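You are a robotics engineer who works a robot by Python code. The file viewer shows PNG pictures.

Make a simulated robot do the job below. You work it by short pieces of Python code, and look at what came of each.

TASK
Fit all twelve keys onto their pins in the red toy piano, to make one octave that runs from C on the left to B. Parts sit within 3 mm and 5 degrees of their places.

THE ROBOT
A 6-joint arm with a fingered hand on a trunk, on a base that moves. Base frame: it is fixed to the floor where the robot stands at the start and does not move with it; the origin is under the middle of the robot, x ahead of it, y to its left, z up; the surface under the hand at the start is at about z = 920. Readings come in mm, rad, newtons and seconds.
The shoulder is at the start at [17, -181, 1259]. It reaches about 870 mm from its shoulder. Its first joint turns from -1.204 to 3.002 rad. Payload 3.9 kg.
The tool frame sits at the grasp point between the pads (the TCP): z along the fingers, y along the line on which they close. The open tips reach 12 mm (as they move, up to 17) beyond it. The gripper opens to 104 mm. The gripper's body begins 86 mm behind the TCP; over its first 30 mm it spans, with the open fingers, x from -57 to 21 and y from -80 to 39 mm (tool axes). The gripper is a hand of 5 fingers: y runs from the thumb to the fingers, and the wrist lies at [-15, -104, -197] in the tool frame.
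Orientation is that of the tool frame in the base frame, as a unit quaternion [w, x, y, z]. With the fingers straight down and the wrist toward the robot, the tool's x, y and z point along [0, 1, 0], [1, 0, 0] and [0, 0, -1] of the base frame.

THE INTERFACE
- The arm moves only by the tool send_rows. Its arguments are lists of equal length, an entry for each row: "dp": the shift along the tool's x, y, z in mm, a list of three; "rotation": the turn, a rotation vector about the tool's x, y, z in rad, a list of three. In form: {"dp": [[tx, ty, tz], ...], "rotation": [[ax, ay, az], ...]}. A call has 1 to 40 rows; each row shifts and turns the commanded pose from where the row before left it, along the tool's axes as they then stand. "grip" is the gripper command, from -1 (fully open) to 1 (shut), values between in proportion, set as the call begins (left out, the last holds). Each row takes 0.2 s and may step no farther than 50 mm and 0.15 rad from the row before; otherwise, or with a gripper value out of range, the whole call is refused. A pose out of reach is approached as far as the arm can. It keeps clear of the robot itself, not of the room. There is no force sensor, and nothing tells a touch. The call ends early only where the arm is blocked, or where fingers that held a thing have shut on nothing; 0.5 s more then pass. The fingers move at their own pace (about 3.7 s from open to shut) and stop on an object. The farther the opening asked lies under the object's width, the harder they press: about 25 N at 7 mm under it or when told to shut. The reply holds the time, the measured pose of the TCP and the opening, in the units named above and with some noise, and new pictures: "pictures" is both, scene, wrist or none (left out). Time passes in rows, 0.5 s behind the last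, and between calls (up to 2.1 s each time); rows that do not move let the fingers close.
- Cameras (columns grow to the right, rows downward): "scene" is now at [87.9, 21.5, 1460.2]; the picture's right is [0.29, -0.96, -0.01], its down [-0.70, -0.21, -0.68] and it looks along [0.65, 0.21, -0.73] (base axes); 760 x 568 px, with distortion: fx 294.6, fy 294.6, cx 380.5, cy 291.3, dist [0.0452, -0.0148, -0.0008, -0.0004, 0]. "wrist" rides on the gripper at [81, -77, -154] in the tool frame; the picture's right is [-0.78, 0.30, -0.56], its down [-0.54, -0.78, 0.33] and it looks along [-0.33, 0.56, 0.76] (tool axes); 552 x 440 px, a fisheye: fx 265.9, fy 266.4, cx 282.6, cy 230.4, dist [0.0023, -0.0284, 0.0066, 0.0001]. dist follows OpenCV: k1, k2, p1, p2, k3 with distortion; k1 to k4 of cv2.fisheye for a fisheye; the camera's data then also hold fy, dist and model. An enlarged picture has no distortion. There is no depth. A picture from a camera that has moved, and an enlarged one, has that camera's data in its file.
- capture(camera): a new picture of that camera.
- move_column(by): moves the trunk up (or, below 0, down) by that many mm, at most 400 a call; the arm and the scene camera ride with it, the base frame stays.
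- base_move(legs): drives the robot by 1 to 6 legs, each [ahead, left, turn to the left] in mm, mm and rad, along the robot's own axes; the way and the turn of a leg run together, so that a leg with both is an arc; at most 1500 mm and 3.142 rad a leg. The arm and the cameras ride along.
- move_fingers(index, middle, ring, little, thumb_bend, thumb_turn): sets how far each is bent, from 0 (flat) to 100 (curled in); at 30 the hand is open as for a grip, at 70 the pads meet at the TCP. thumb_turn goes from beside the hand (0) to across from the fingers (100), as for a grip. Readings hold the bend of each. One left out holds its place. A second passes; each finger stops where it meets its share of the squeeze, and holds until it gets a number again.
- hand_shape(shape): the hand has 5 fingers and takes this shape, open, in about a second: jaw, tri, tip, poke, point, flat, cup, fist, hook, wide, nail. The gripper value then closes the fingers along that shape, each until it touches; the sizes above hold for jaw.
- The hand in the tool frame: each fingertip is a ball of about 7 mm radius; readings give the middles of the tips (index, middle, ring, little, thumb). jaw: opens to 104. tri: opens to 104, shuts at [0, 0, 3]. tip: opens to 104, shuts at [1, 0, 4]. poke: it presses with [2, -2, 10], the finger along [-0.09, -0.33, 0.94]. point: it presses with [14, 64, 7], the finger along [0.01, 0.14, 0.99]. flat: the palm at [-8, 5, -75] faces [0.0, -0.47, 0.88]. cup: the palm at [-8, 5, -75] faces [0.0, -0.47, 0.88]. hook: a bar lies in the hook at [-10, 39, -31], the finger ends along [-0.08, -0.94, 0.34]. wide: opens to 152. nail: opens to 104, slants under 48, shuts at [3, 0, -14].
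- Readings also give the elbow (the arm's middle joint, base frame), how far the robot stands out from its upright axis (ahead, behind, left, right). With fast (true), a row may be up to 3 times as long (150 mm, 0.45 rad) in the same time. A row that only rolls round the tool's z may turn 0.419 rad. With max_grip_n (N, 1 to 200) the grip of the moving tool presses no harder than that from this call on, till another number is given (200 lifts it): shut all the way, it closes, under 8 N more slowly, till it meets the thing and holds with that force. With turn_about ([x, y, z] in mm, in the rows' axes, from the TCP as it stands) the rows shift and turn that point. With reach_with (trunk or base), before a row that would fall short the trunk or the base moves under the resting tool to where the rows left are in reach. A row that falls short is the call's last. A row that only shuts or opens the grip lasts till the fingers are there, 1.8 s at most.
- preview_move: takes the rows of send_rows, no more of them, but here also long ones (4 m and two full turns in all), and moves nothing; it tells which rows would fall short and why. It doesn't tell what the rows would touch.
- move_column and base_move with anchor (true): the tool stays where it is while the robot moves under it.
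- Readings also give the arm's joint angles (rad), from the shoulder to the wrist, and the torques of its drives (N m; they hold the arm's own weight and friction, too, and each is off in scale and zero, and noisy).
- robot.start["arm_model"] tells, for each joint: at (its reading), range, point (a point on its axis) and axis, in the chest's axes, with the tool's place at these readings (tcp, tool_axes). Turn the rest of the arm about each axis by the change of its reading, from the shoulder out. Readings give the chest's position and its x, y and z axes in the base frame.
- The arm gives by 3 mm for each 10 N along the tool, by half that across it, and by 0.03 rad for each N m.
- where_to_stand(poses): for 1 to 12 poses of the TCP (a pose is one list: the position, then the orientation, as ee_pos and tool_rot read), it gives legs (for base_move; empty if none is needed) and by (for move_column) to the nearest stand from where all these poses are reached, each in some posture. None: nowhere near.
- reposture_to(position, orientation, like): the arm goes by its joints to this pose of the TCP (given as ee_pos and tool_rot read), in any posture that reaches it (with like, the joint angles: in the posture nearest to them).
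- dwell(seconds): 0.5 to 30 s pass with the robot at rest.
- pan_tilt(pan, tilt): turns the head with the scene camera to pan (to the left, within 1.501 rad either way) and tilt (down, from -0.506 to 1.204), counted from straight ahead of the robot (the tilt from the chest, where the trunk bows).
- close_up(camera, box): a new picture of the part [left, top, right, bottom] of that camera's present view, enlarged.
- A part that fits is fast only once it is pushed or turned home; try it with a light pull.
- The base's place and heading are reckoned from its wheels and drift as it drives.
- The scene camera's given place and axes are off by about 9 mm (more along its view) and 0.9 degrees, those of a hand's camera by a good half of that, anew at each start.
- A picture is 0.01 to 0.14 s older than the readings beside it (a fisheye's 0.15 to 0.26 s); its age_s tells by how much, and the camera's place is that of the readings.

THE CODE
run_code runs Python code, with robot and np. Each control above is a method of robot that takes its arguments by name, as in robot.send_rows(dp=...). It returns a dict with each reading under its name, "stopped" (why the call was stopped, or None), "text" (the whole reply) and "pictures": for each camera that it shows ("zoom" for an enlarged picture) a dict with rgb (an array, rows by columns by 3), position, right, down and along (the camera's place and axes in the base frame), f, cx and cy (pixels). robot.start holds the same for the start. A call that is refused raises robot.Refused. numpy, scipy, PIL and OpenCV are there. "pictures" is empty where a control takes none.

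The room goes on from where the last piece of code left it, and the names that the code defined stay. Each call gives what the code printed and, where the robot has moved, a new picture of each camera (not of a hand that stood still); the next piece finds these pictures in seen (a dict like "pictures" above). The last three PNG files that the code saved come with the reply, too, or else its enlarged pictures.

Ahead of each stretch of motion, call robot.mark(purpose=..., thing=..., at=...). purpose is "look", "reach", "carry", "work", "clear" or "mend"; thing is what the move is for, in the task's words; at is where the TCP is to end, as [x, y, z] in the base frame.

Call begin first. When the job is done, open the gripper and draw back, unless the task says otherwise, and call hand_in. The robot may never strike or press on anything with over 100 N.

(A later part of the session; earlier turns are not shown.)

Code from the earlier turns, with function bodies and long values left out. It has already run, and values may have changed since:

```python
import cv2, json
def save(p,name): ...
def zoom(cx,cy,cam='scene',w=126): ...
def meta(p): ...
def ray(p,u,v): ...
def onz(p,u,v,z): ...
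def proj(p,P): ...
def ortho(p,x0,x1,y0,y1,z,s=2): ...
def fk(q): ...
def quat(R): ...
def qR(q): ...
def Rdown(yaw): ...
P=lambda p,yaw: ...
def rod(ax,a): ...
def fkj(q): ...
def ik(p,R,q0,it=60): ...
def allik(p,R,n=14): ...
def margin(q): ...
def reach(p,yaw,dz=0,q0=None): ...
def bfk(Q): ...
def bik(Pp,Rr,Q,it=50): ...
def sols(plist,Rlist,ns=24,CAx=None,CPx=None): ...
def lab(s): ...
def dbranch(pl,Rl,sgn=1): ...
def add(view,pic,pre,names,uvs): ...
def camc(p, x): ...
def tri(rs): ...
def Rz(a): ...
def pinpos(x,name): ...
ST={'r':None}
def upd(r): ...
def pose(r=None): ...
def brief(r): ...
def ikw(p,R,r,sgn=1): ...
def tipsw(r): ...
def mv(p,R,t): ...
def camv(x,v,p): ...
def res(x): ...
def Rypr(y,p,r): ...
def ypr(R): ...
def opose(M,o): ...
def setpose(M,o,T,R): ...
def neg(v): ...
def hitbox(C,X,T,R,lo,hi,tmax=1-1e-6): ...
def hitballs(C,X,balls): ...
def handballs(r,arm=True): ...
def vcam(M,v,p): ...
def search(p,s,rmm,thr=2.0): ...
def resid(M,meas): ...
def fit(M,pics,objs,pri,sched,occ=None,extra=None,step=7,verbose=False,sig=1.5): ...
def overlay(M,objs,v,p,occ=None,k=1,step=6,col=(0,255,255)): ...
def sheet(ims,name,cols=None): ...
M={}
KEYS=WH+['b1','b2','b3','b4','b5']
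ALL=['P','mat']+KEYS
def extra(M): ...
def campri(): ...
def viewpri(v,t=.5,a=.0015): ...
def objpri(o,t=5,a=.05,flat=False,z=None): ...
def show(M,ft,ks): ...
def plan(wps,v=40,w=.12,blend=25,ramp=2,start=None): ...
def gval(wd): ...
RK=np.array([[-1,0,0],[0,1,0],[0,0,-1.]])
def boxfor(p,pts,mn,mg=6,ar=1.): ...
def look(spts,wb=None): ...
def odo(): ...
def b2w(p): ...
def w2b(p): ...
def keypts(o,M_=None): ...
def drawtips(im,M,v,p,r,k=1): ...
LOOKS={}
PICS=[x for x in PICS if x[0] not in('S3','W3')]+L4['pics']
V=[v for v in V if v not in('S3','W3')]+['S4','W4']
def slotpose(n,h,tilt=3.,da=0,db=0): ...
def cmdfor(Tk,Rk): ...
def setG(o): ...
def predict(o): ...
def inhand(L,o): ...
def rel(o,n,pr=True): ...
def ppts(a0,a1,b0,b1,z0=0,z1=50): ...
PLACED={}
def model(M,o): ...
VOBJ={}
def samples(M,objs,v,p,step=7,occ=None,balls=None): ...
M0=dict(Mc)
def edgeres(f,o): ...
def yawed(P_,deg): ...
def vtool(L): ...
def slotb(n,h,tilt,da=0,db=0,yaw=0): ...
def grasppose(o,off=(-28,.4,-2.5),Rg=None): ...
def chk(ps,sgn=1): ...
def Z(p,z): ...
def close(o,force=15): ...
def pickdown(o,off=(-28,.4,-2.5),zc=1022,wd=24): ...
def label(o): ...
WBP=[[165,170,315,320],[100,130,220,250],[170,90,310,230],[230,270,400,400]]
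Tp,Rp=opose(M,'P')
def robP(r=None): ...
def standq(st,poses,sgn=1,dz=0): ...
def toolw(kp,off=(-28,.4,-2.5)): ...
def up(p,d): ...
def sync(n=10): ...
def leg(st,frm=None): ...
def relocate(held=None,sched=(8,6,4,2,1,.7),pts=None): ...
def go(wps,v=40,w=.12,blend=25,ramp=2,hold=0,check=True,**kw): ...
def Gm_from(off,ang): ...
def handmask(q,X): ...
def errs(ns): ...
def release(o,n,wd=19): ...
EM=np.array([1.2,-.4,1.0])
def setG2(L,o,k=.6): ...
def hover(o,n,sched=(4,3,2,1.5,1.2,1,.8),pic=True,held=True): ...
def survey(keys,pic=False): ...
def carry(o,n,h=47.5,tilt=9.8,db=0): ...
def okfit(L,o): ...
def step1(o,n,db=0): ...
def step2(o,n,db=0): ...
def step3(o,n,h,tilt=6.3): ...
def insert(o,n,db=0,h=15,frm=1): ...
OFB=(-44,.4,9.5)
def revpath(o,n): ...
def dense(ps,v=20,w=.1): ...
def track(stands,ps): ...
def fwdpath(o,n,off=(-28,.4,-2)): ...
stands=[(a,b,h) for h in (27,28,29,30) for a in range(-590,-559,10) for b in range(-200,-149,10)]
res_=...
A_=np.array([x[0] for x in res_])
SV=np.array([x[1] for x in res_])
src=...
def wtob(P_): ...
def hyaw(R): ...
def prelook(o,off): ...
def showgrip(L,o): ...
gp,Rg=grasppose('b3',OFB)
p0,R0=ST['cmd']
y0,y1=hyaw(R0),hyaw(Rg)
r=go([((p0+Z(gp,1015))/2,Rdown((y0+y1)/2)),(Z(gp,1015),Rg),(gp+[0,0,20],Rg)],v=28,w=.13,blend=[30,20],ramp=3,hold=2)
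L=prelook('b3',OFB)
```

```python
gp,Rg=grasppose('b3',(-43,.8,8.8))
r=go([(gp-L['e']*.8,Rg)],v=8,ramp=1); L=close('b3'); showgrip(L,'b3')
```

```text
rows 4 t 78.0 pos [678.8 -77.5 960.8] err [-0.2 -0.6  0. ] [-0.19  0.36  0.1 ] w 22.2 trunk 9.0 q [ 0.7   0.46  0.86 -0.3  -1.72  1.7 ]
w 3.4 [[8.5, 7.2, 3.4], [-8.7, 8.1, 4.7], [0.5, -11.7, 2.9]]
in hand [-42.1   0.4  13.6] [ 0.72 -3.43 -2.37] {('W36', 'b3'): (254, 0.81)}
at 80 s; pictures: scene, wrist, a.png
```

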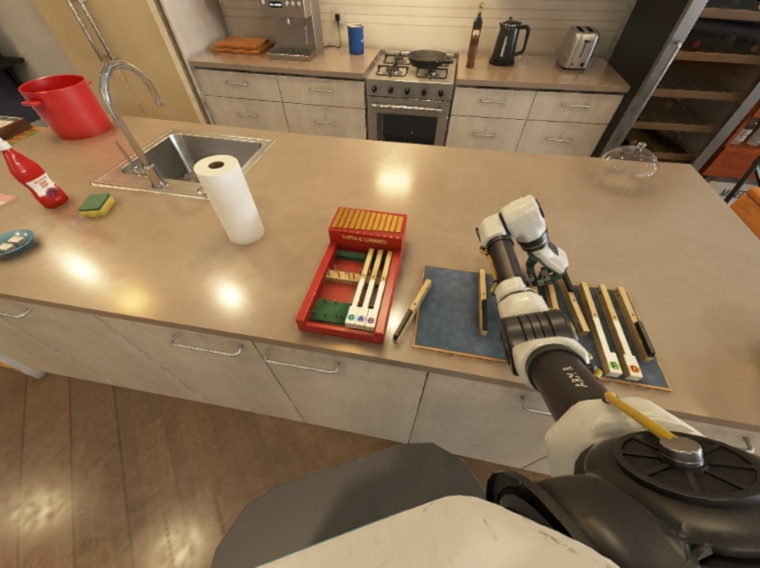

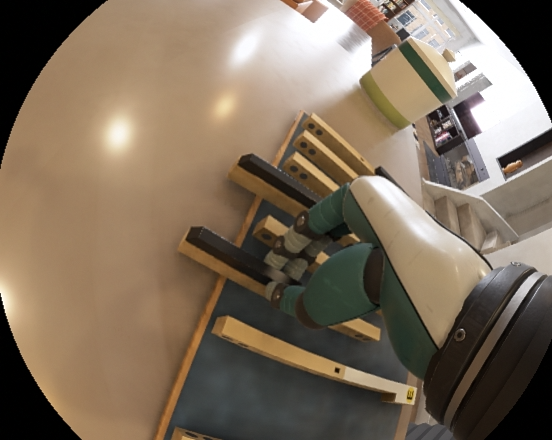

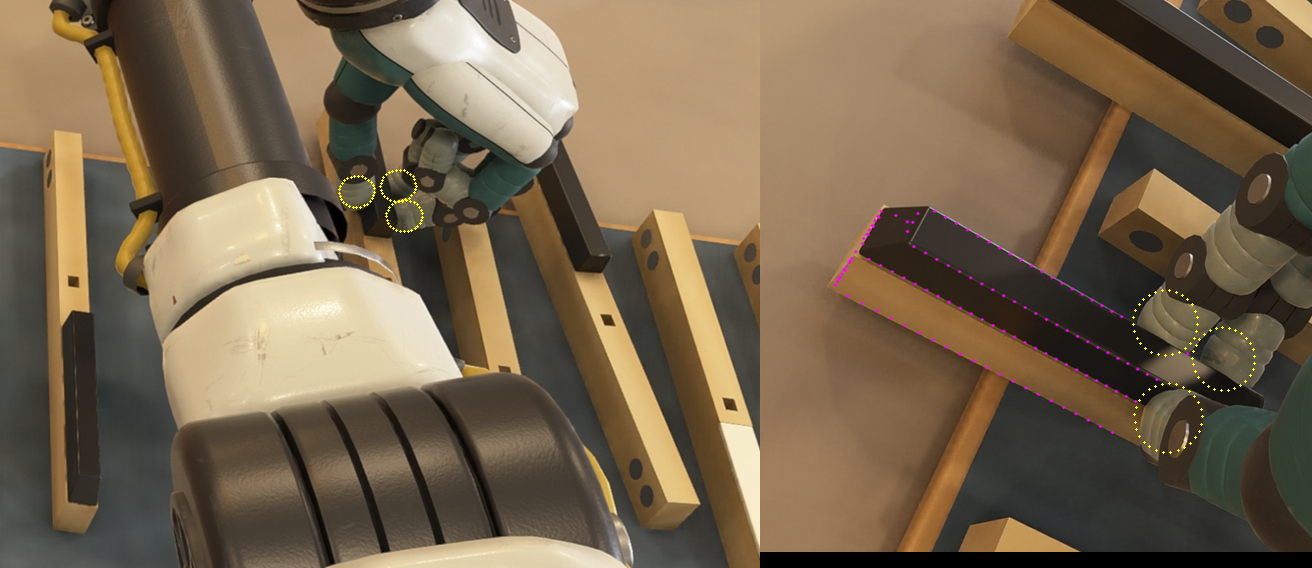

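```python
setpose(M,'b3',*opose(M0,'b3'))
L=look([keypts('b3')],WBP); pr={**viewpri(L['sv'],1.5,.003),**viewpri(L['wv'],2,.005),**objpri('b3',2,.03)}; pr['b3.z']=(None,.5); pr['b3.pit']=(0,.005)
f=fit(M,L['pics'],ALL,pr,[3,2,1.5,1,.7]); L['f']=f; print(inhand(L,'b3'),f['st']); show(M,f,pr); print(vtool(L)[0],M0['b3.z'])
z=robot.close_up(camera='wrist',box=[240,230,335,325])['pictures']['zoom']
sheet([overlay(M,['b3'],*L['pics'][1],ALL,step=12),overlay(M,['b3'],*L['pics'][4],ALL,step=12),np.clip(255*(z['rgb']/255)**.6,0,255).astype(np.uint8)],'a.png')
```

```text
(array([-42.4,   2.2,   9.9]), array([ 2.24,  0.15, -1.27])) {('S37', 'mat'): (6, 1.0), ('S37', 'D'): (15, 1.0), ('S37', 'F'): (142, 1.0), ('S37', 'b2'): (251, 0.97), ('S37', 'b4'): (12, 1.0), ('W37', 'mat'): (30, 1.0), ('W37', 'C'): (72, 1.0), ('W37', 'E'): (331, 0.99), ('W37', 'F'): (72, 0.94), ('W37', 'b3'): (398, 0.75), ('W37', 'b4'): (277, 0.88), ('W37', 'D'): (41, 1.0), ('W37', 'b5'): (17, 1.0)}
S37.tx=0.22(0.63)  S37.ty=0.28(1.03)  S37.tz=0.05(0.81)  S37.rx=0.02(0.07)  S37.ry=-0.01(0.06)  S37.rz=0.00(0.04)  W37.tx=1.71(0.32)  W37.ty=0.20(0.17)  W37.tz=0.85(0.10)  W37.rx=0.03(0.04)  W37.ry=0.09(0.08)  W37.rz=0.06(0.03)  b3.x=635.41(0.12)  b3.y=-69.16(0.16)  b3.z=950.65(0.36)  b3.yaw=172.92(0.09)  b3.pit=-0.05(0.20)  b3.rol=-0.94(0.40)
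[677.203 -76.758 960.506] 950.6743859258742
at 80 s; pictures: a.png
```

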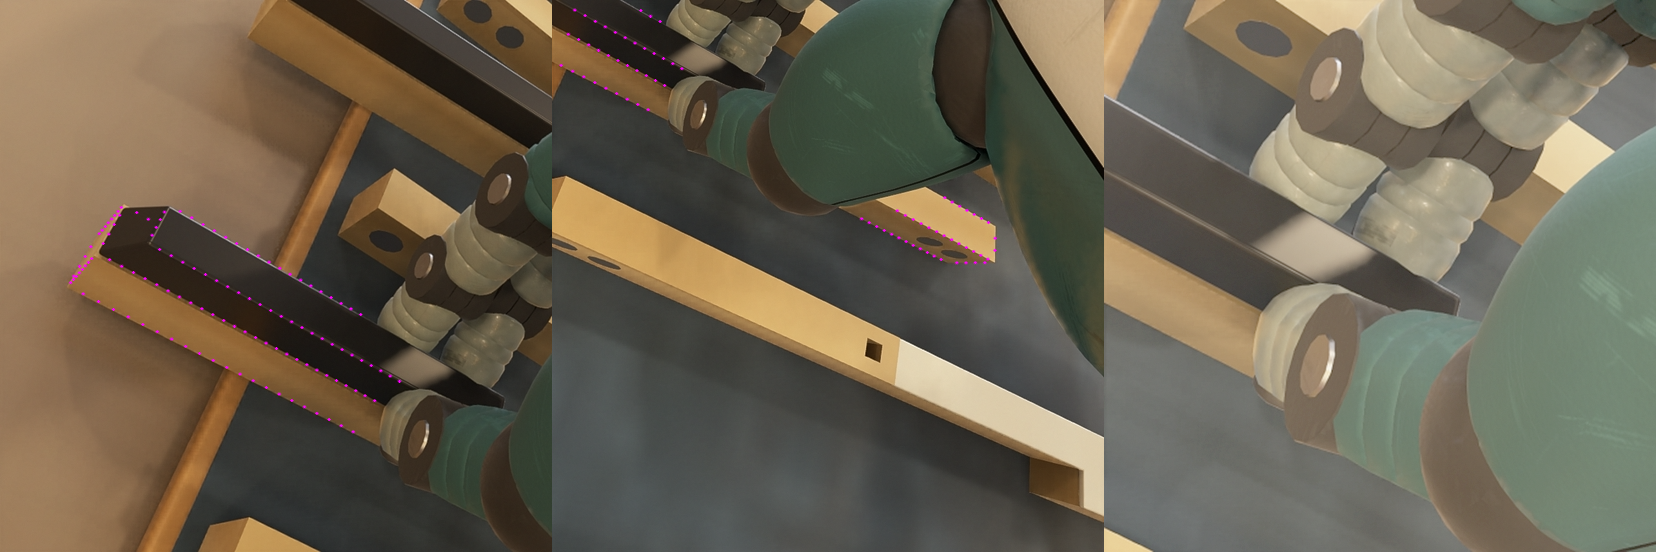

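```python
src=r'''
def heldlook(o,sched=(6,4,3,2,1.2,.8)):
    L=look([keypts(o)],WBP); predict(o); pr={**viewpri(L['sv'],1,.002),**viewpri(L['wv'],1.5,.004),**objpri(o,1.,.05)}
    f=fit(M,L['pics'],ALL,pr,[{'*':min(s,2.5),o:s} for s in sched]); L['f']=f; L['ih']=inhand(L,o); print('in hand',*L['ih'],{k:v for k,v in f['st'].items() if k[1]==o}); setG(o); return L
def Gfrom(off,ang):
    Gm_from(off,ang); t,Rg=ST['Gm']; ST['G']=(t+RK.T@EM,Rg); ST['Gm']=(t+RK.T@[1,-.6,.8],Rg)
'''
open('lib10.py','w').write(src); exec(src)
setG('b3'); p0,R0=ST['cmd']
robot.mark(purpose='carry',thing='black key',at=w2b(toolw(slotb('G#',4,3),OFB)[0]).tolist())
r=go([(p0+[0,0,22],R0)],v=8,ramp=1,hold=1)
L=heldlook('b3'); sheet([overlay(M,['b3'],*L['pics'][1],ALL,step=12),overlay(M,['b3'],*L['pics'][4],ALL,step=12)],'a.png')
```

```text
rows 5 t 80.8 pos [677.4 -77.  984. ] err [-1.6 -0.1  1.2] [-0.2   0.25  0.1 ] w 3.2 trunk 9.0 q [ 0.7   0.48  0.93 -0.29 -1.78  1.67]
in hand [-42.2   1.9  11.1] [-0.17 -2.92 -2.68] {('W38', 'b3'): (356, 0.75)}
at 81 s; pictures: scene, wrist, a.png
```

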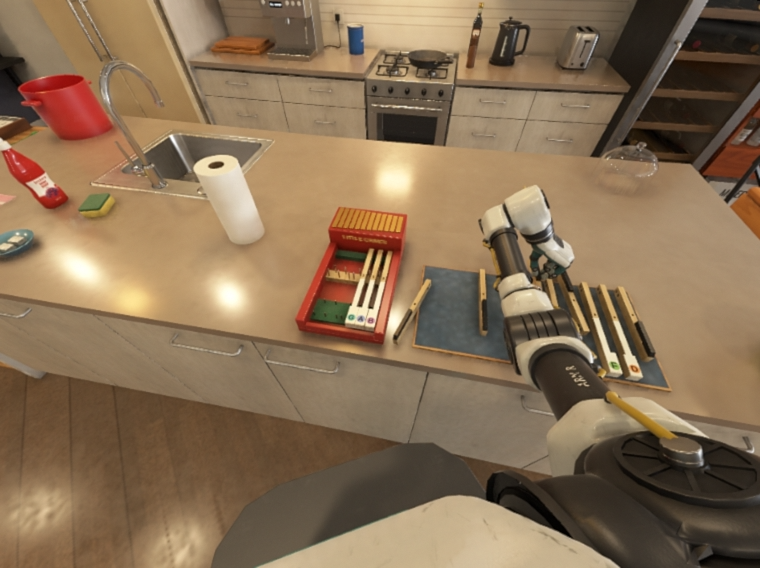

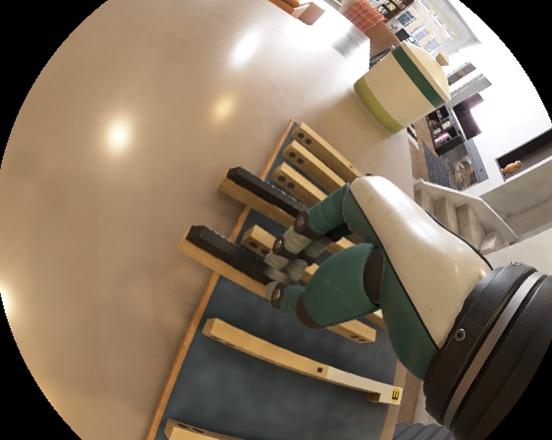

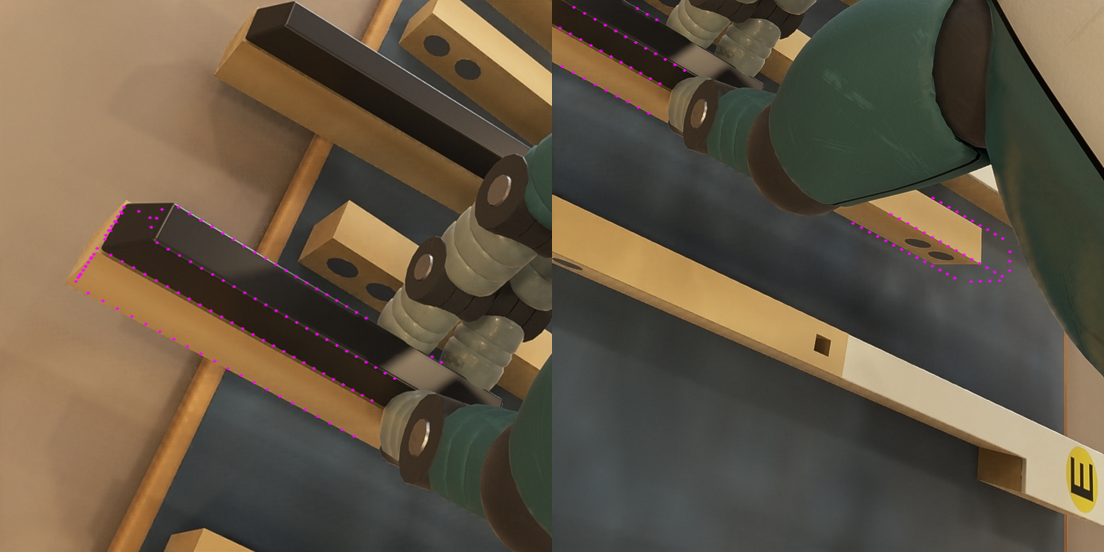

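```python
s1=open('lib1.py').read()
a=s1.index("            e((-Lf,-w,-H),(-Lf,w,-H),w=.4); e((-M['Lt3']"); b=s1.index("        Bx=[(np.array(l)+.03")
s1=s1[:a]+'''            Lt3,Hb2,wt2=M['Lt3'],M['Hb2'],M['wt2']/2
            e((-Lf,-w,-H),(-Lf,w,-H),w=.4,r=.001); e((-Lt3,-wb,0),(-Lt3,wb,0),neg(X_),w=.6)
            e((-Lt,-wt,Hb),(-Lt,wt,Hb),X_,r=.001,w=.8); e((-Lt,-wb,0),(-Lt,wb,0),X_,w=.8)
            for s in (1,-1):
                i=(0,-s,0)
                e((-Lt,s*w,0),(Lb,s*w,0),i); e((-Lf,s*w,-H),(Lb,s*w,-H),w=.9); e((Lb,s*w,0),(Lb,s*w,-H),w=.6); e((-Lf,s*w,0),(-Lf,s*w,-H),w=.4)
                e((-Lt3,s*wb,0),(-Lt,s*wb,0),(0,s,-1),w=.7); e((-Lt2,s*wt2,Hb2),(-Lt,s*wt,Hb),w=.6,r=.001); e((-Lt3,s*wb,0),(-Lt2,s*wt2,Hb2),w=.4,r=.001)
            Bx=[((-Lf,-w,-H),(Lb,w,0)),((-Lt2,-min(wt,wt2),-1),(-Lt,min(wt,wt2),min(Hb,Hb2))),((-(Lt2+Lt3)/2,-(wt+wb)/2+.1,-1),(-Lt,(wt+wb)/2-.1,Hb/2-.3))]
'''+s1[b:]
s1=s1.replace("def model(M,o):\n","def model(M,o):\n    o=o.split('@')[0]\n").replace("def samples(M,objs,v,p,step=7,occ=None,balls=None):\n","def samples(M,objs,v,p,step=7,occ=None,balls=None):\n    if any('@' in o for o in objs): objs=VOBJ.get(v,[o for o in objs if '@' not in o]); occ=None\n")
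open('lib1.py','w').write(s1); exec(s1)
M['Hb2']=12.2; M['wt2']=M['wt']; M['Lt2']=108.5
Mc=dict(M); 
for o in KEYS: setpose(Mc,o,*opose(M0,o))
objs=list(ALL); P2=list(PICS); pr={}
for v in V: pr.update({k:(None,s[1]*.3) for k,s in viewpri(v).items()})
for o in KEYS[7:]: pr.update(objpri(o,.3,.003))
for n,gone in ((17,'AG'),(28,'AGB'),(35,'AGB'),(37,'AGB'),(38,'AGB')):
    LL=LOOKS[n]; wv=LL['wv']; P2+=[x for x in LL['pics'] if x[0]==wv]; VOBJ[wv]=[o for o in ALL if o not in gone]; pr.update({k:(None,s[1]) for k,s in viewpri(wv,1,.003).items()})
    if n>=37:
        o='b3@%d'%n; VOBJ[wv].remove('b3'); VOBJ[wv].append(o); objs.append(o); pv,Rv=vtool(LL); Rg=Rv@RK.T@Rypr(*np.radians([2.2,.1 if n==37 else 2.5,-1.2])); setpose(Mc,o,pv-Rg@[-42.4,2.2,9.9],Rg); pr.update(objpri(o,1,.02))
BD=['wk','Lbk','Lfk','Lt','Hb','Hb2','wt','wt2','wb','Lt2','Lt3']
for k in BD: pr[k]=(None,1)
ft=fit(Mc,P2,objs,pr,[2,1.5,1,1,.7,.5],step=10); show(Mc,ft,BD); print({k:v for k,v in ft['st'].items() if k[1][0]=='b' and int(k[0][1:])>3})
for k in BD: M[k]=Mc[k]; M0[k]=Mc[k]
for k in viewpri(L['wv']): M[k]=Mc[k]
setpose(M,'b3',*opose(Mc,'b3@38')); print(inhand(L,'b3'))
sheet([overlay(M,['b3'],*L['pics'][1],ALL,step=12),overlay(M,['b3'],*L['pics'][4],ALL,step=12)],'a.png')
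```

```text
wk=12.45(0.02)  Lbk=91.59(0.08)  Lfk=115.51(0.08)  Lt=26.19(0.13)  Hb=11.73(0.19)  Hb2=11.35(0.22)  wt=9.05(0.24)  wt2=8.58(0.27)  wb=11.17(0.07)  Lt2=109.33(0.30)  Lt3=115.21(0.09)
{('S4', 'b1'): (168, 0.96), ('S4', 'b2'): (158, 0.94), ('W4', 'b1'): (276, 1.0), ('W4', 'b2'): (4, 1.0), ('W17', 'b1'): (55, 0.87), ('W17', 'b2'): (67, 0.87), ('W28', 'b2'): (199, 0.58), ('W28', 'b1'): (42, 0.95), ('W35', 'b3'): (255, 0.89), ('W35', 'b4'): (183, 0.96), ('W35', 'b5'): (28, 1.0), ('W37', 'b4'): (165, 0.95), ('W37', 'b3@37'): (249, 0.93), ('W37', 'b5'): (13, 1.0), ('W38', 'b4'): (189, 0.94), ('W38', 'b3@38'): (253, 0.94), ('W38', 'b5'): (31, 1.0)}
(array([-42.6,   2.4,  10.3]), array([ 2.13,  2.36, -2.36]))
at 81 s; pictures: a.png
```

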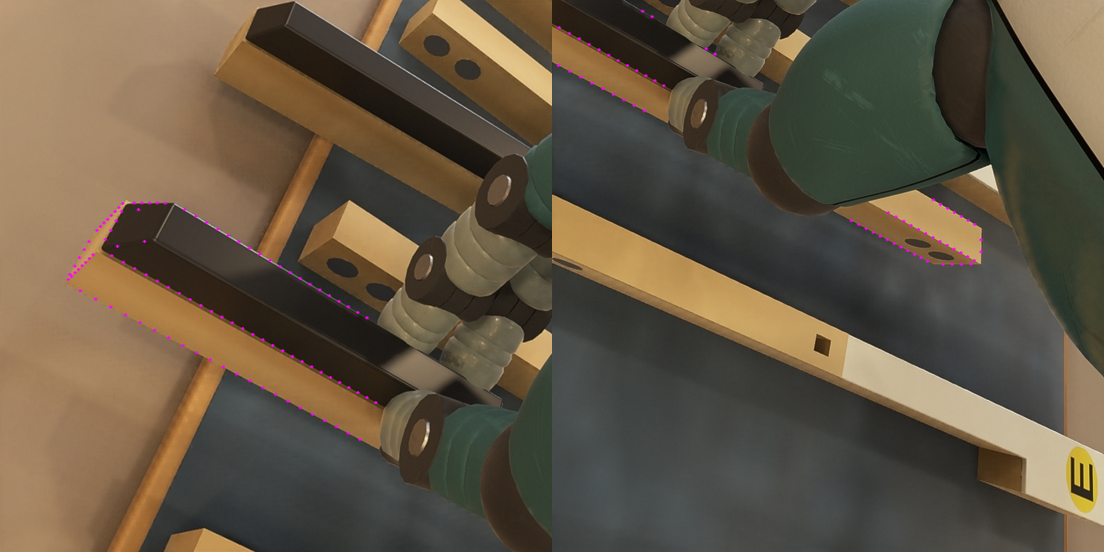

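```python
src=r'''
def carryrev(o,n,h=44,tilt=9):
    p0,R0=ST['cmd']
    hv=cmdfor(*slotb(n,h,tilt)); pre=cmdfor(*slotb(n,h+9,tilt-1,da=-4,db=-6)); mid=cmdfor(*slotb('B',h+8,2,da=4,db=-80,yaw=-8))
    a=Z(p0,1024); y0,y1=hyaw(R0),hyaw(mid[1])
    return go([(a,R0),((a+mid[0])/2,Rdown((y0+y1)/2)),mid,pre,hv],v=26,w=.125,blend=[18,30,30,8],ramp=2,hold=3)
'''
open('lib11.py','w').write(src); exec(src)
Gfrom(*inhand(L,'b3'))
r=carryrev('b3','G#'); L=hover('b3','G#',sched=(5,4,3,2,1.5,1.2,1,.8))
```

```text
rows 36 t 88.1 pos [ 625.6  376.4 1022. ] err [-1.8 -0.8 -0.4] [0.13 0.1  0.18] w 2.6 trunk 9.0 q [ 0.53 -0.06  1.7   0.45 -1.69 -0.93]
{('S39', 'P'): (707, 0.96), ('S39', 'b3'): (192, 0.7), ('W39', 'P'): (592, 0.94), ('W39', 'b3'): (360, 0.73)} dW [ 0.6  1.7 -0.6] dS [ 0.3 -0.   0.1]
vis-cmd [ 1.6 -1.   0.4] [0.18 0.23 0.32]
in hand [-42.5   2.8  11. ] [ 1.54  1.39 -1.67]
b3 -> G# top [-2.4 -1.  42.8] bottom [ 0.9 -0.7 43.1] front [ 2.4 -0.1 26. ] ypr [-0.35 -9.71  0.99]
at 88 s; pictures: scene, wrist, a.png
```

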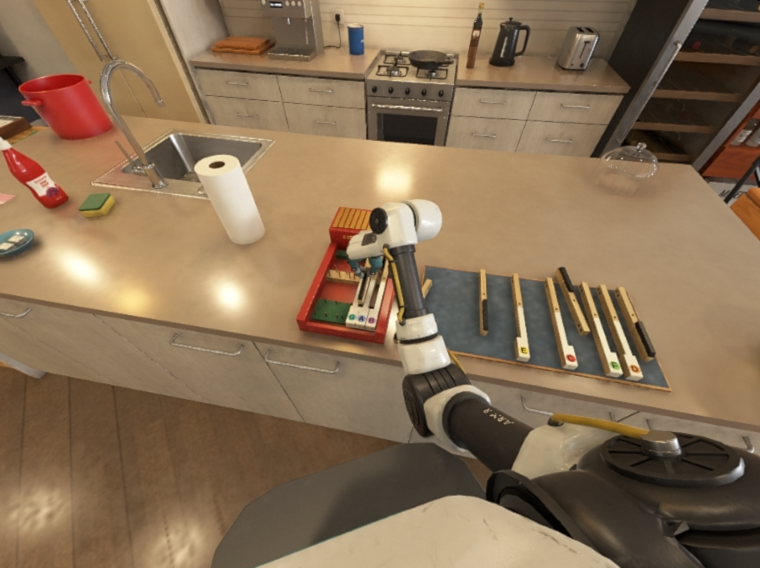

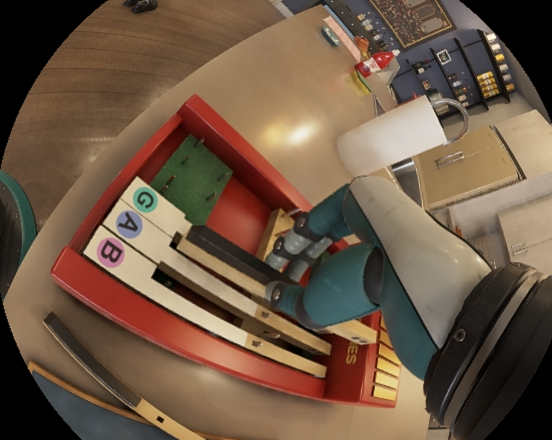

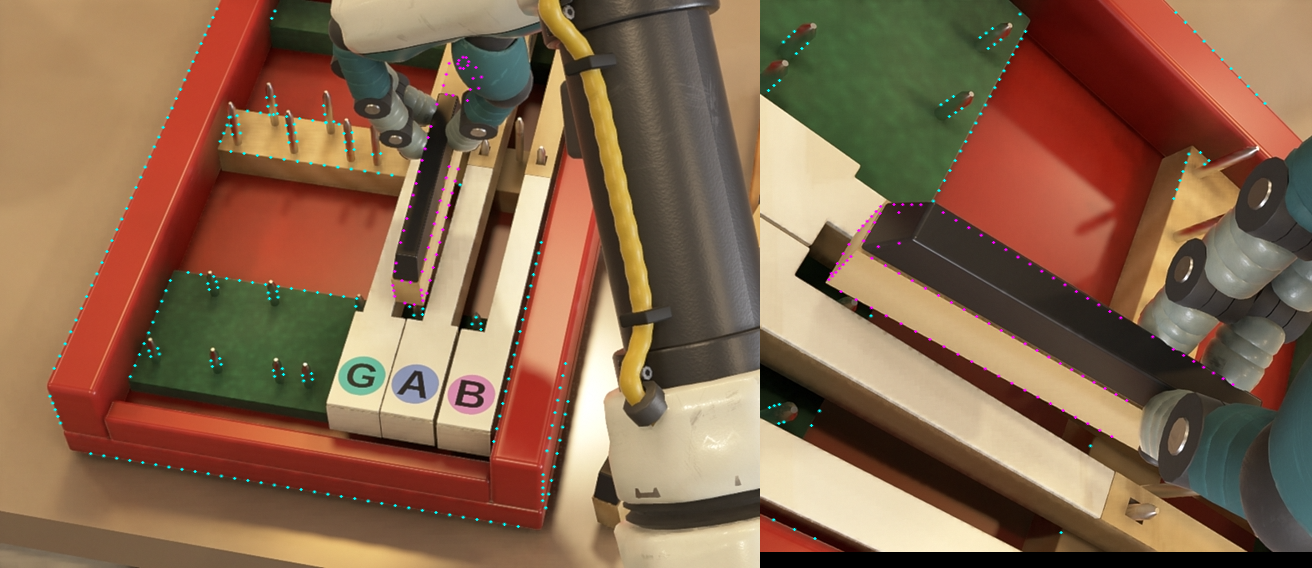

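```python
src=r'''
def score(f,o): return sum(n*q*(1.5 if v[0]=='S' else 1) for (v,k),(n,q) in f['st'].items() if k==o)
def refit(L,o,n,starts=((0,0,0),(0,1,0),(0,-1,0),(.7,1,0),(-.7,-1,0),(.7,2,0),(0,0,1.5),(0,0,-1.5)),held=True):
    T0,R0=opose(M,o); c=np.array([-60,0,-5.]); best=None
    for s in starts:
        R=R0@Rypr(*np.radians(s)); setpose(M,o,T0+R0@c-R@c,R)
        f=fit(M,L['pics'],[o],objpri(o,2,.03),[2,1.5,1,.8,.8],occ=ALL); sc_=score(f,o)
        if best is None or sc_>best[0]: best=(sc_,opose(M,o))
    setpose(M,o,*best[1])
    pr={**viewpri(L['sv'],1,.002),**viewpri(L['wv'],1.5,.004),**objpri(o,3,.03)}
    for k in PLACED:
        if k!=o: pr.update(objpri(k,.3,.003))
    f=fit(M,L['pics'],['P',o]+[k for k in PLACED if k!=o],pr,[1,.8,.8],occ=ALL); L['f']=f
    print({k:v for k,v in f['st'].items() if k[1] in('P',o)})
    if held: setG(o); setG2(L,o); L['ih']=inhand(L,o); print('in hand',*L['ih'])
    L['rel']=rel(o,n); return L
def view3(L,o):
    v,p=L['pics'][0]; uv=proj(vcam(M,v,p),opose(M,o)[0]+opose(M,o)[1]@[-65,0,-5])[0]*2; im=overlay(M,[o],v,p,ALL,k=2,step=7); x0=int(np.clip(uv[0]-200,0,1120)); y0=int(np.clip(uv[1]-276,0,584))
    sheet([im[y0:y0+552,x0:x0+400],overlay(M,[o],*L['pics'][2],ALL,step=12),overlay(M,[o],*L['pics'][5],ALL,step=10)],'a.png')
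'''
open('lib12.py','w').write(src); exec(src)
refit(L,'b3','G#'); view3(L,'b3')
g=dict(L['f']); g['meas']=[g['meas'][i] for i in (0,2,5)]; edgeres(g,'b3')
for k in 'GA': rel(k,k)
```

```text
{('S39', 'P'): (707, 0.96), ('S39', 'b3'): (191, 0.7), ('W39', 'P'): (582, 0.95), ('W39', 'b3'): (345, 0.76)}
vis-cmd [ 1.6 -1.   0.5] [0.18 0.22 0.32]
in hand [-42.5   2.9  11. ] [ 1.53  1.36 -1.57]
b3 -> G# top [-2.4 -1.  42.8] bottom [ 0.9 -0.6 43.1] front [ 2.4 -0.  25.9] ypr [-0.36 -9.75  1.1 ]
S39 1656
    [-116.   -6.  -20.] [-116.    6.  -20.] 4 -0.09 +- 0.04 g 25
    [-116.    6.    0.] [-116.    6.  -20.] 6 -0.18 +- 0.08 g 26
    [-109.    4.   11.] [-26.   5.  12.] 26 0.68 +- 0.26 g 51
    [-116.   -6.  -20.] [ 92.  -6. -20.] 21 0.01 +- 0.04 g 48
    [-116.   -6.    0.] [-116.   -6.  -20.] 6 -0.24 +- 0.34 g 20
    [-115.   -6.    0.] [-26.  -6.   0.] 20 -0.05 +- 0.10 g 34
W39 884
    [-116.   -6.  -20.] [-116.    6.  -20.] 8 0.04 +- 0.01 g 28
    [-115.   -6.    0.] [-115.    6.    0.] 8 -0.14 +- 0.02 g 32
    [-116.    6.    0.] [-116.    6.  -20.] 13 -0.05 +- 0.02 g 23
    [-109.    4.   11.] [-26.   5.  12.] 40 0.59 +- 0.26 g 24
    [-115.    6.    0.] [-109.    4.   11.] 8 0.49 +- 0.09 g 15
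    [-116.   -6.  -20.] [ 92.  -6. -20.] 22 0.01 +- 0.04 g 54
    [-116.   -6.    0.] [-116.   -6.  -20.] 14 -0.03 +- 0.20 g 14
    [-115.   -6.    0.] [-26.  -6.   0.] 44 -0.10 +- 0.04 g 34
W39 690
    [92. -6.  0.] [92.  6.  0.] 4 0.03 +- 0.06 g 46
    [-26.   6.   0.] [92.  6.  0.] 14 0.04 +- 0.03 g 47
    [-109.    4.   11.] [-26.   5.  12.] 16 0.47 +- 0.17 g 24
    [-26.  -6.   0.] [92. -6.  0.] 20 0.21 +- 0.18 g 6
    [-116.   -6.  -20.] [ 92.  -6. -20.] 23 -0.16 +- 0.10 g 52
    [92. -6.  0.] [ 92.  -6. -20.] 7 0.03 +- 0.09 g 38
    [-115.   -6.    0.] [-26.  -6.   0.] 18 -0.12 +- 0.02 g 35
G -> G top [-0.3  0.2  0.6] bottom [-0.4 -0.2  0.7] front [-0.4 -0.3  0.8] ypr [ 0.05  0.08 -1.11]
A -> A top [-0.2  0.1  0.7] bottom [-0.2  0.4  0.7] front [-0.2  0.3  0.9] ypr [0.05 0.11 0.68]
at 88 s; pictures: a.png
```

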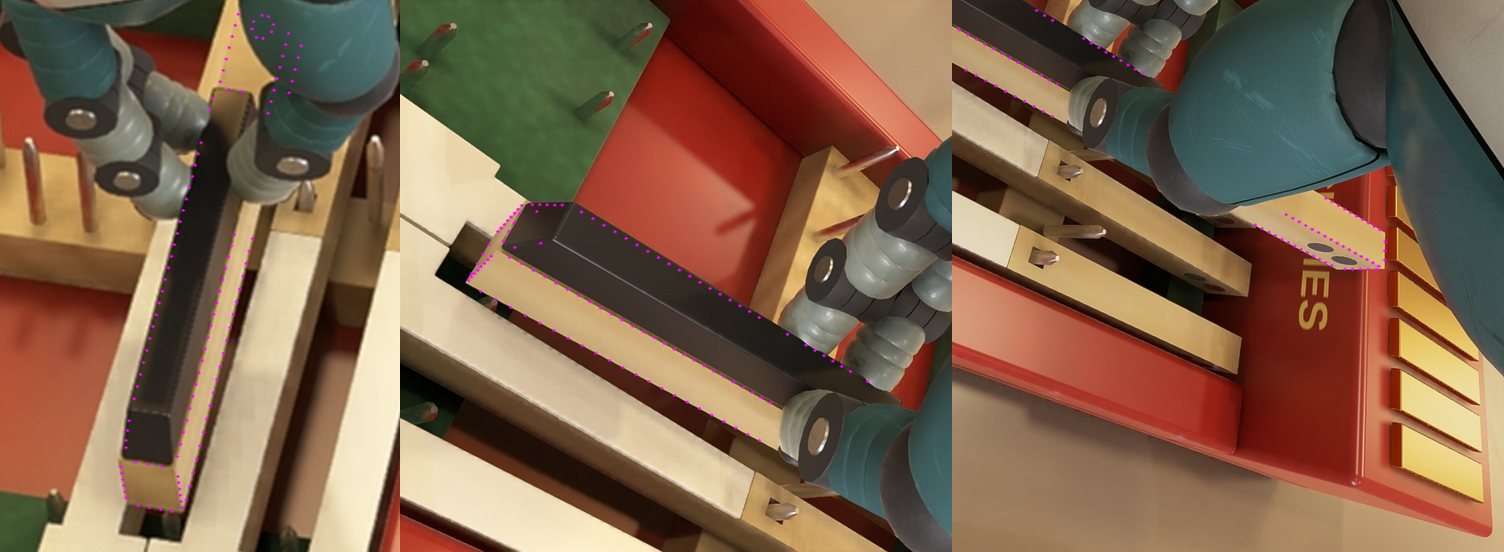

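```python
v,p=L['pics'][0]; q=vcam(M,v,p); T,R=opose(M,'b3')
pts=np.array([[-115.5,6.22,0],[-115.5,-6.22,0],[-115.5,6.22,-19.9],[-115.5,-6.22,-19.9],[-115.2,5.6,0],[-115.2,-5.6,0],[-109.3,4.3,11.4],[-109.3,-4.3,11.4],[-26.2,4.5,11.7],[-26.2,-4.5,11.7]])@R.T+T
ims=[]
for (v,p),box,k in [(L['pics'][0],(380,235,450,315),7),(L['pics'][0],(420,60,490,140),7),(L['pics'][2],(60,180,200,320),4)]:
    im=cv2.resize(np.clip(255*(p['rgb'][box[1]:box[3],box[0]:box[2]]/255)**.7,0,255).astype(np.uint8),None,fx=k,fy=k,interpolation=cv2.INTER_CUBIC)
    for uv in proj(vcam(M,v,p),pts): cv2.circle(im,tuple(np.round((uv-box[:2]+.5)*k-.5).astype(int)),2,(255,0,255),-1)
    ims.append(im)
sheet(ims,'a.png')
```

```text
at 88 s; pictures: a.png
```

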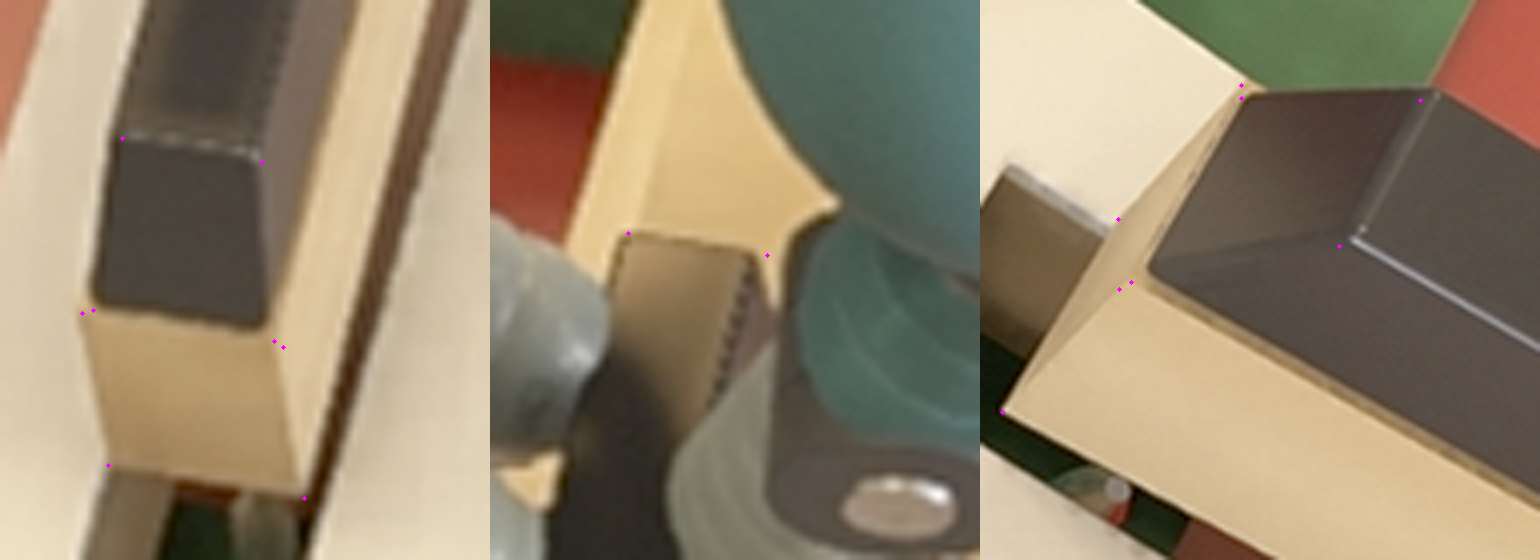

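```python
(vs,ps),(vw,pw)=L['pics'][0],L['pics'][2]; T,R=opose(M,'b3')
for nm,a,b in [('bot r',(303,497),(1003,412)),('base r',(266,330),(1148,270)),('base l',(90,303),(1245,97)),('top r',(259,155),(1354,241)),('top l',(115,131),(1437,88)),('wood r',(275,335),(1137,281)),('wood l',(82,303),(1247,80))]:
    r1_=ray(vcam(M,vs,ps),*((np.array(a)+.5)/7-.5+[380,235])); r2_=ray(vcam(M,vw,pw),*((np.array(b)-[980,0]+.5)/4-.5+[60,180]))
    X=tri([r1_,r2_]); print(nm,(R.T@(X-T)).round(2),np.linalg.norm(np.cross(X-r1_[0],r1_[1])).round(2))
Ms=dict(M); pr={**objpri('b3',2,.03),**{k:(None,.5) for k in ['Hb','Hb2','wt','wt2','wb','Lt2','Lt3','H']}}
f=fit(Ms,L['pics'],['b3'],pr,[2,2,1.5,1,.8],occ=ALL); show(Ms,f,pr); print(f['st'])
sv_=dict(M); M.update(Ms); rel('b3','G#'); print(inhand(L,'b3')); M.update(sv_)
```

```text
bot r [-115.45   -6.16  -19.92] 0.0
base r [-114.94   -5.08    0.79] 0.07
base l [-115.      5.74    0.29] 0.13
top r [-108.96   -4.01   11.74] 0.13
top l [-109.09    4.78   12.05] 0.15
wood r [-115.06   -5.67    0.52] 0.03
wood l [-115.44    6.11    1.08] 0.06
b3.x=672.38(0.12)  b3.y=366.38(0.11)  b3.z=1019.04(0.21)  b3.yaw=-9.24(0.07)  b3.pit=-9.77(0.13)  b3.rol=0.24(0.44)  Hb=11.83(0.37)  Hb2=11.85(0.36)  wt=9.07(0.40)  wt2=9.08(0.39)  wb=12.00(0.22)  Lt2=109.17(0.36)  Lt3=115.06(0.14)  H=19.96(0.34)
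{('S39', 'b3'): (190, 0.97), ('W39', 'b3'): (352, 0.95)}
b3 -> G# top [-2.4 -0.8 42.7] bottom [ 1.  -0.7 43. ] front [ 2.4  0.1 25.8] ypr [-0.44 -9.76  0.24]
(array([-42.5,   2.4,  11.2]), array([ 1.45,  1.34, -2.45]))
at 88 s; pictures: none, as the robot has not moved
```

```python
M.update(Hb=11.85,Hb2=11.85,wt=9.07,wt2=9.07,wb=11.9,Lt2=109.2,Lt3=115.1); setpose(M,'b3',*opose(Ms,'b3')); setG('b3'); setG2(L,'b3')
src=r'''
def insertb(o,n,db=0,tl=9.5,frm=1):
    L=LOOKS[ST['n']]
    if frm<=1:
        h=L['rel'][1][2]
        go([cmdfor(*slotb(n,max(h-1.5,22.3+115.5*np.sin(np.radians(tl))),tl,da=-.2,db=db)),cmdfor(*slotb(n,31.3,tl,da=-.2,db=db*.5))],v=4,w=.02,blend=.5,ramp=1,hold=2); L=hover(o,n); t,b,f,an=L['rel']
        if not(okfit(L,o) and max(abs(b[1]),abs(f[1]))<1.8 and abs(b[0])<2.5 and abs(an[1]+tl)<1.): print('HALT 1'); return L
    if frm<=2:
        go([cmdfor(*slotb(n,30.3,tl,da=-.3)),cmdfor(*slotb(n,23,tl,da=-.3))],v=2.5,w=.02,blend=.2,ramp=0,hold=2); L=hover(o,n); t,b,f,an=L['rel']
        if not(okfit(L,o) and b[2]<26 and f[2]<8.2 and max(abs(b[1]),abs(f[1]))<1.3): print('HALT 2'); return L
    go([cmdfor(*slotb(n,17,7.5,da=-.2)),cmdfor(*slotb(n,7,3,da=0))],v=4,w=.03,blend=2,ramp=1,hold=1); L=hover(o,n); t,b,f,an=L['rel']
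    if not(b[2]<12 and f[2]<6 and max(abs(b[1]),abs(f[1]))<1.3): print('HALT 3'); return L
    return release(o,n)
'''
open('lib13.py','w').write(src); exec(src)
L=insertb('b3','G#',db=.1)
```

```text
vis-cmd [ 1.6 -1.   0.5] [0.18 0.22 0.32]
rows 7 t 89.6 pos [ 626.7  375.9 1012.1] err [ 0.1 -1.6  1.6] [-0.08  0.03  0.08] w 2.6 trunk 9.0 q [ 0.52 -0.06  1.69  0.45 -1.68 -0.95]
{('S40', 'P'): (669, 0.97), ('S40', 'b3'): (155, 0.97), ('W40', 'P'): (541, 0.96), ('W40', 'b3'): (337, 0.98)} dW [ 0.7  0.5 -0.1] dS [-0.3 -0.1 -0.1]
vis-cmd [ 0.8 -2.2  1.3] [-0.09 -0.03  0.34]
in hand [-42.5   3.   10.2] [ 0.59  1.83 -1.68]
b3 -> G# top [-4.2 -2.6 32.3] bottom [-1.  -2.4 32.5] front [ 0.3 -1.2 16.3] ypr [-0.67 -9.2   0.69]
HALT 1
at 90 s; pictures: scene, wrist, a.png
```

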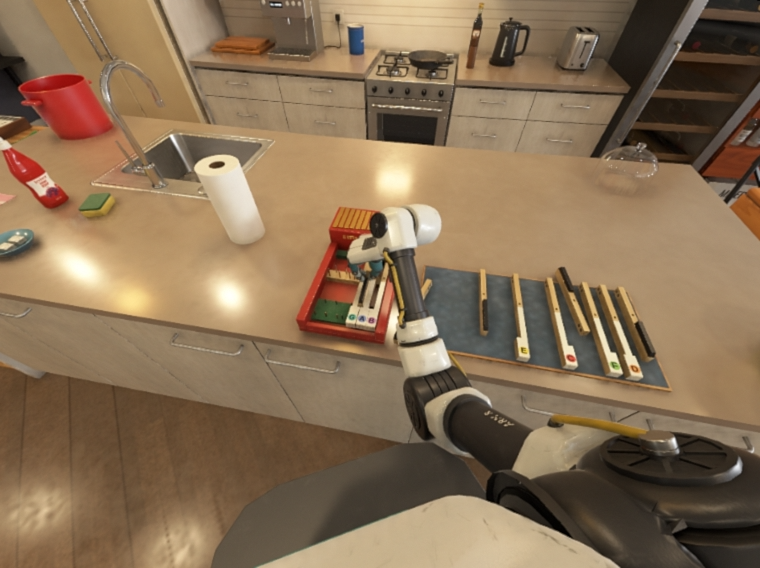

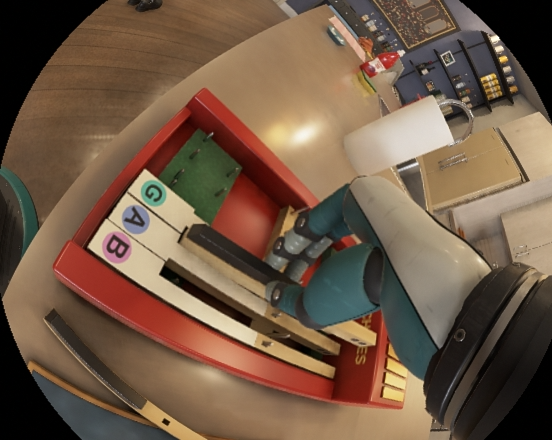

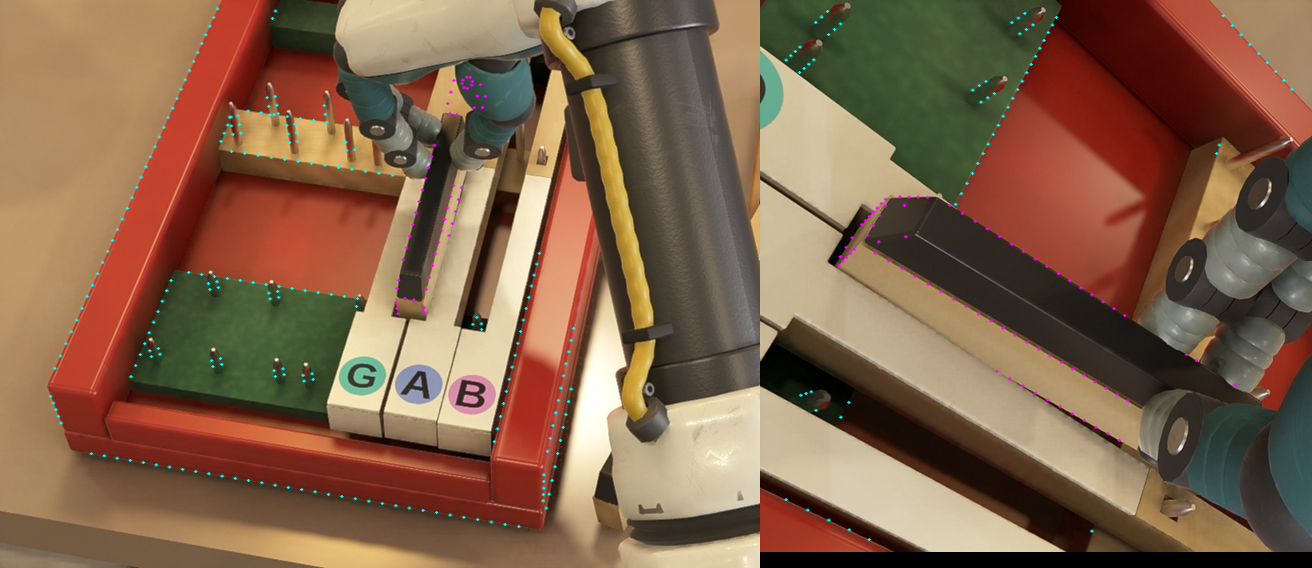

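```python
go([cmdfor(*slotb('G#',31,9.5,da=-.2,db=0,yaw=-.3))],v=1,w=.01,ramp=0,hold=3); L=hover('b3','G#'); t,b,f,an=L['rel']
if max(abs(b[1]),abs(f[1]))<1.2: L=insertb('b3','G#',frm=2)
```

```text
rows 6 t 90.9 pos [ 625.8  378.6 1009. ] err [-1.5 -0.1  0.1] [0.04 0.15 0.08] w 3.0 trunk 9.0 q [ 0.52 -0.07  1.68  0.43 -1.68 -0.97]
{('S41', 'P'): (617, 0.97), ('S41', 'b3'): (160, 0.85), ('W41', 'P'): (527, 0.95), ('W41', 'b3'): (334, 0.97)} dW [ 0.9 -1.4 -2.1] dS [-0.2 -0.2 -0.1]
vis-cmd [-0.1 -1.6  2.6] [ 0.06 -0.11  0.33]
in hand [-42.2   3.2   9.9] [ 1.94  1.85 -1.61]
b3 -> G# top [-5.   0.5 32.5] bottom [-1.6  0.5 32.8] front [-0.2 -1.5 15.7] ypr [ 1.18 -9.73 -0.18]
at 91 s; pictures: scene, wrist, a.png
```

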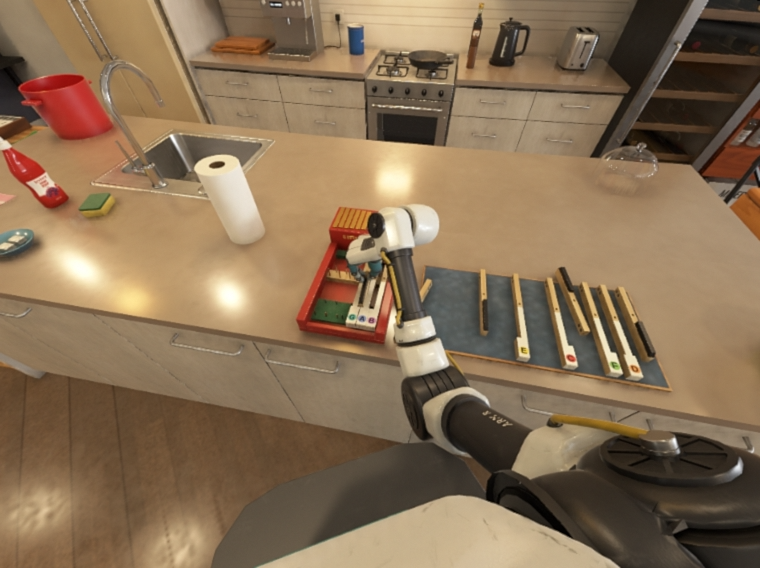

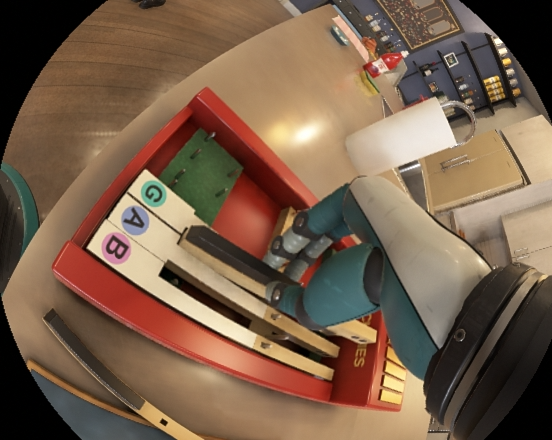

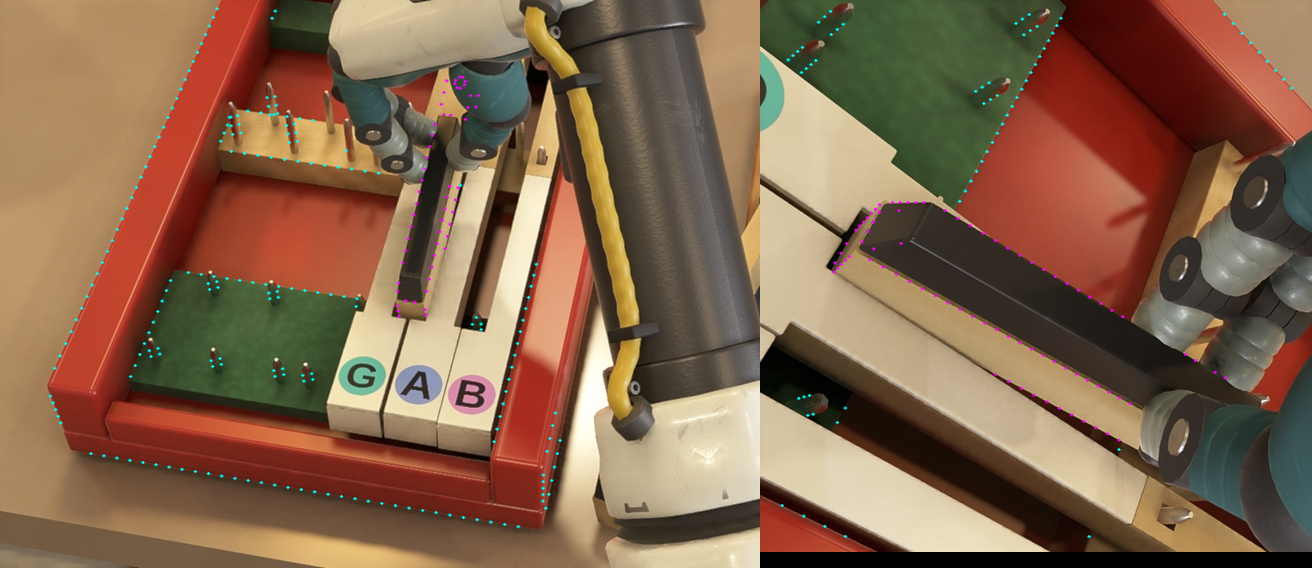

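```python
EM0=EM.copy(); EM=np.array([.8,-1.6,1.5]); setG2(L,'b3')
go([cmdfor(*slotb('G#',30.8,9.8,da=-.4,db=.1)),cmdfor(*slotb('G#',26,9.8,da=-.4,db=.1))],v=2,w=.01,blend=.2,ramp=0,hold=2); L=hover('b3','G#'); rel('A','A'); rel('G','G')
```

```text
vis-cmd [-0.1 -1.6  2.6] [ 0.06 -0.11  0.33]
rows 7 t 92.4 pos [ 626.2  378.9 1002.9] err [-1.9 -0.2  0.2] [-0.01  0.07  0.31] w 3.0 trunk 9.0 q [ 0.51 -0.07  1.67  0.42 -1.65 -0.97]
{('S42', 'P'): (603, 0.97), ('S42', 'b3'): (133, 0.89), ('W42', 'P'): (513, 0.94), ('W42', 'b3'): (301, 0.95)} dW [ 1.8  0.6 -0.3] dS [ 0.2 -0.1  0.1]
vis-cmd [ 1.1 -1.8  2. ] [0.19 0.02 0.44]
in hand [-42.2   3.1  10.2] [ 2.57  3.84 -2.43]
b3 -> G# top [-3.1  0.6 24. ] bottom [-0.4  0.3 24.2] front [ 0.6 -1.3 10.4] ypr [ 0.91 -7.86 -0.87]
A -> A top [-0.2 -0.1  0.8] bottom [-0.2  0.3  0.8] front [-0.2 -0.5  0.9] ypr [0.34 0.05 1.13]
G -> G top [-0.4  0.2  0.6] bottom [-0.5 -0.4  0.6] front [-0.4 -0.6  0.9] ypr [ 0.09  0.13 -1.62]
at 92 s; pictures: scene, wrist, a.png
```

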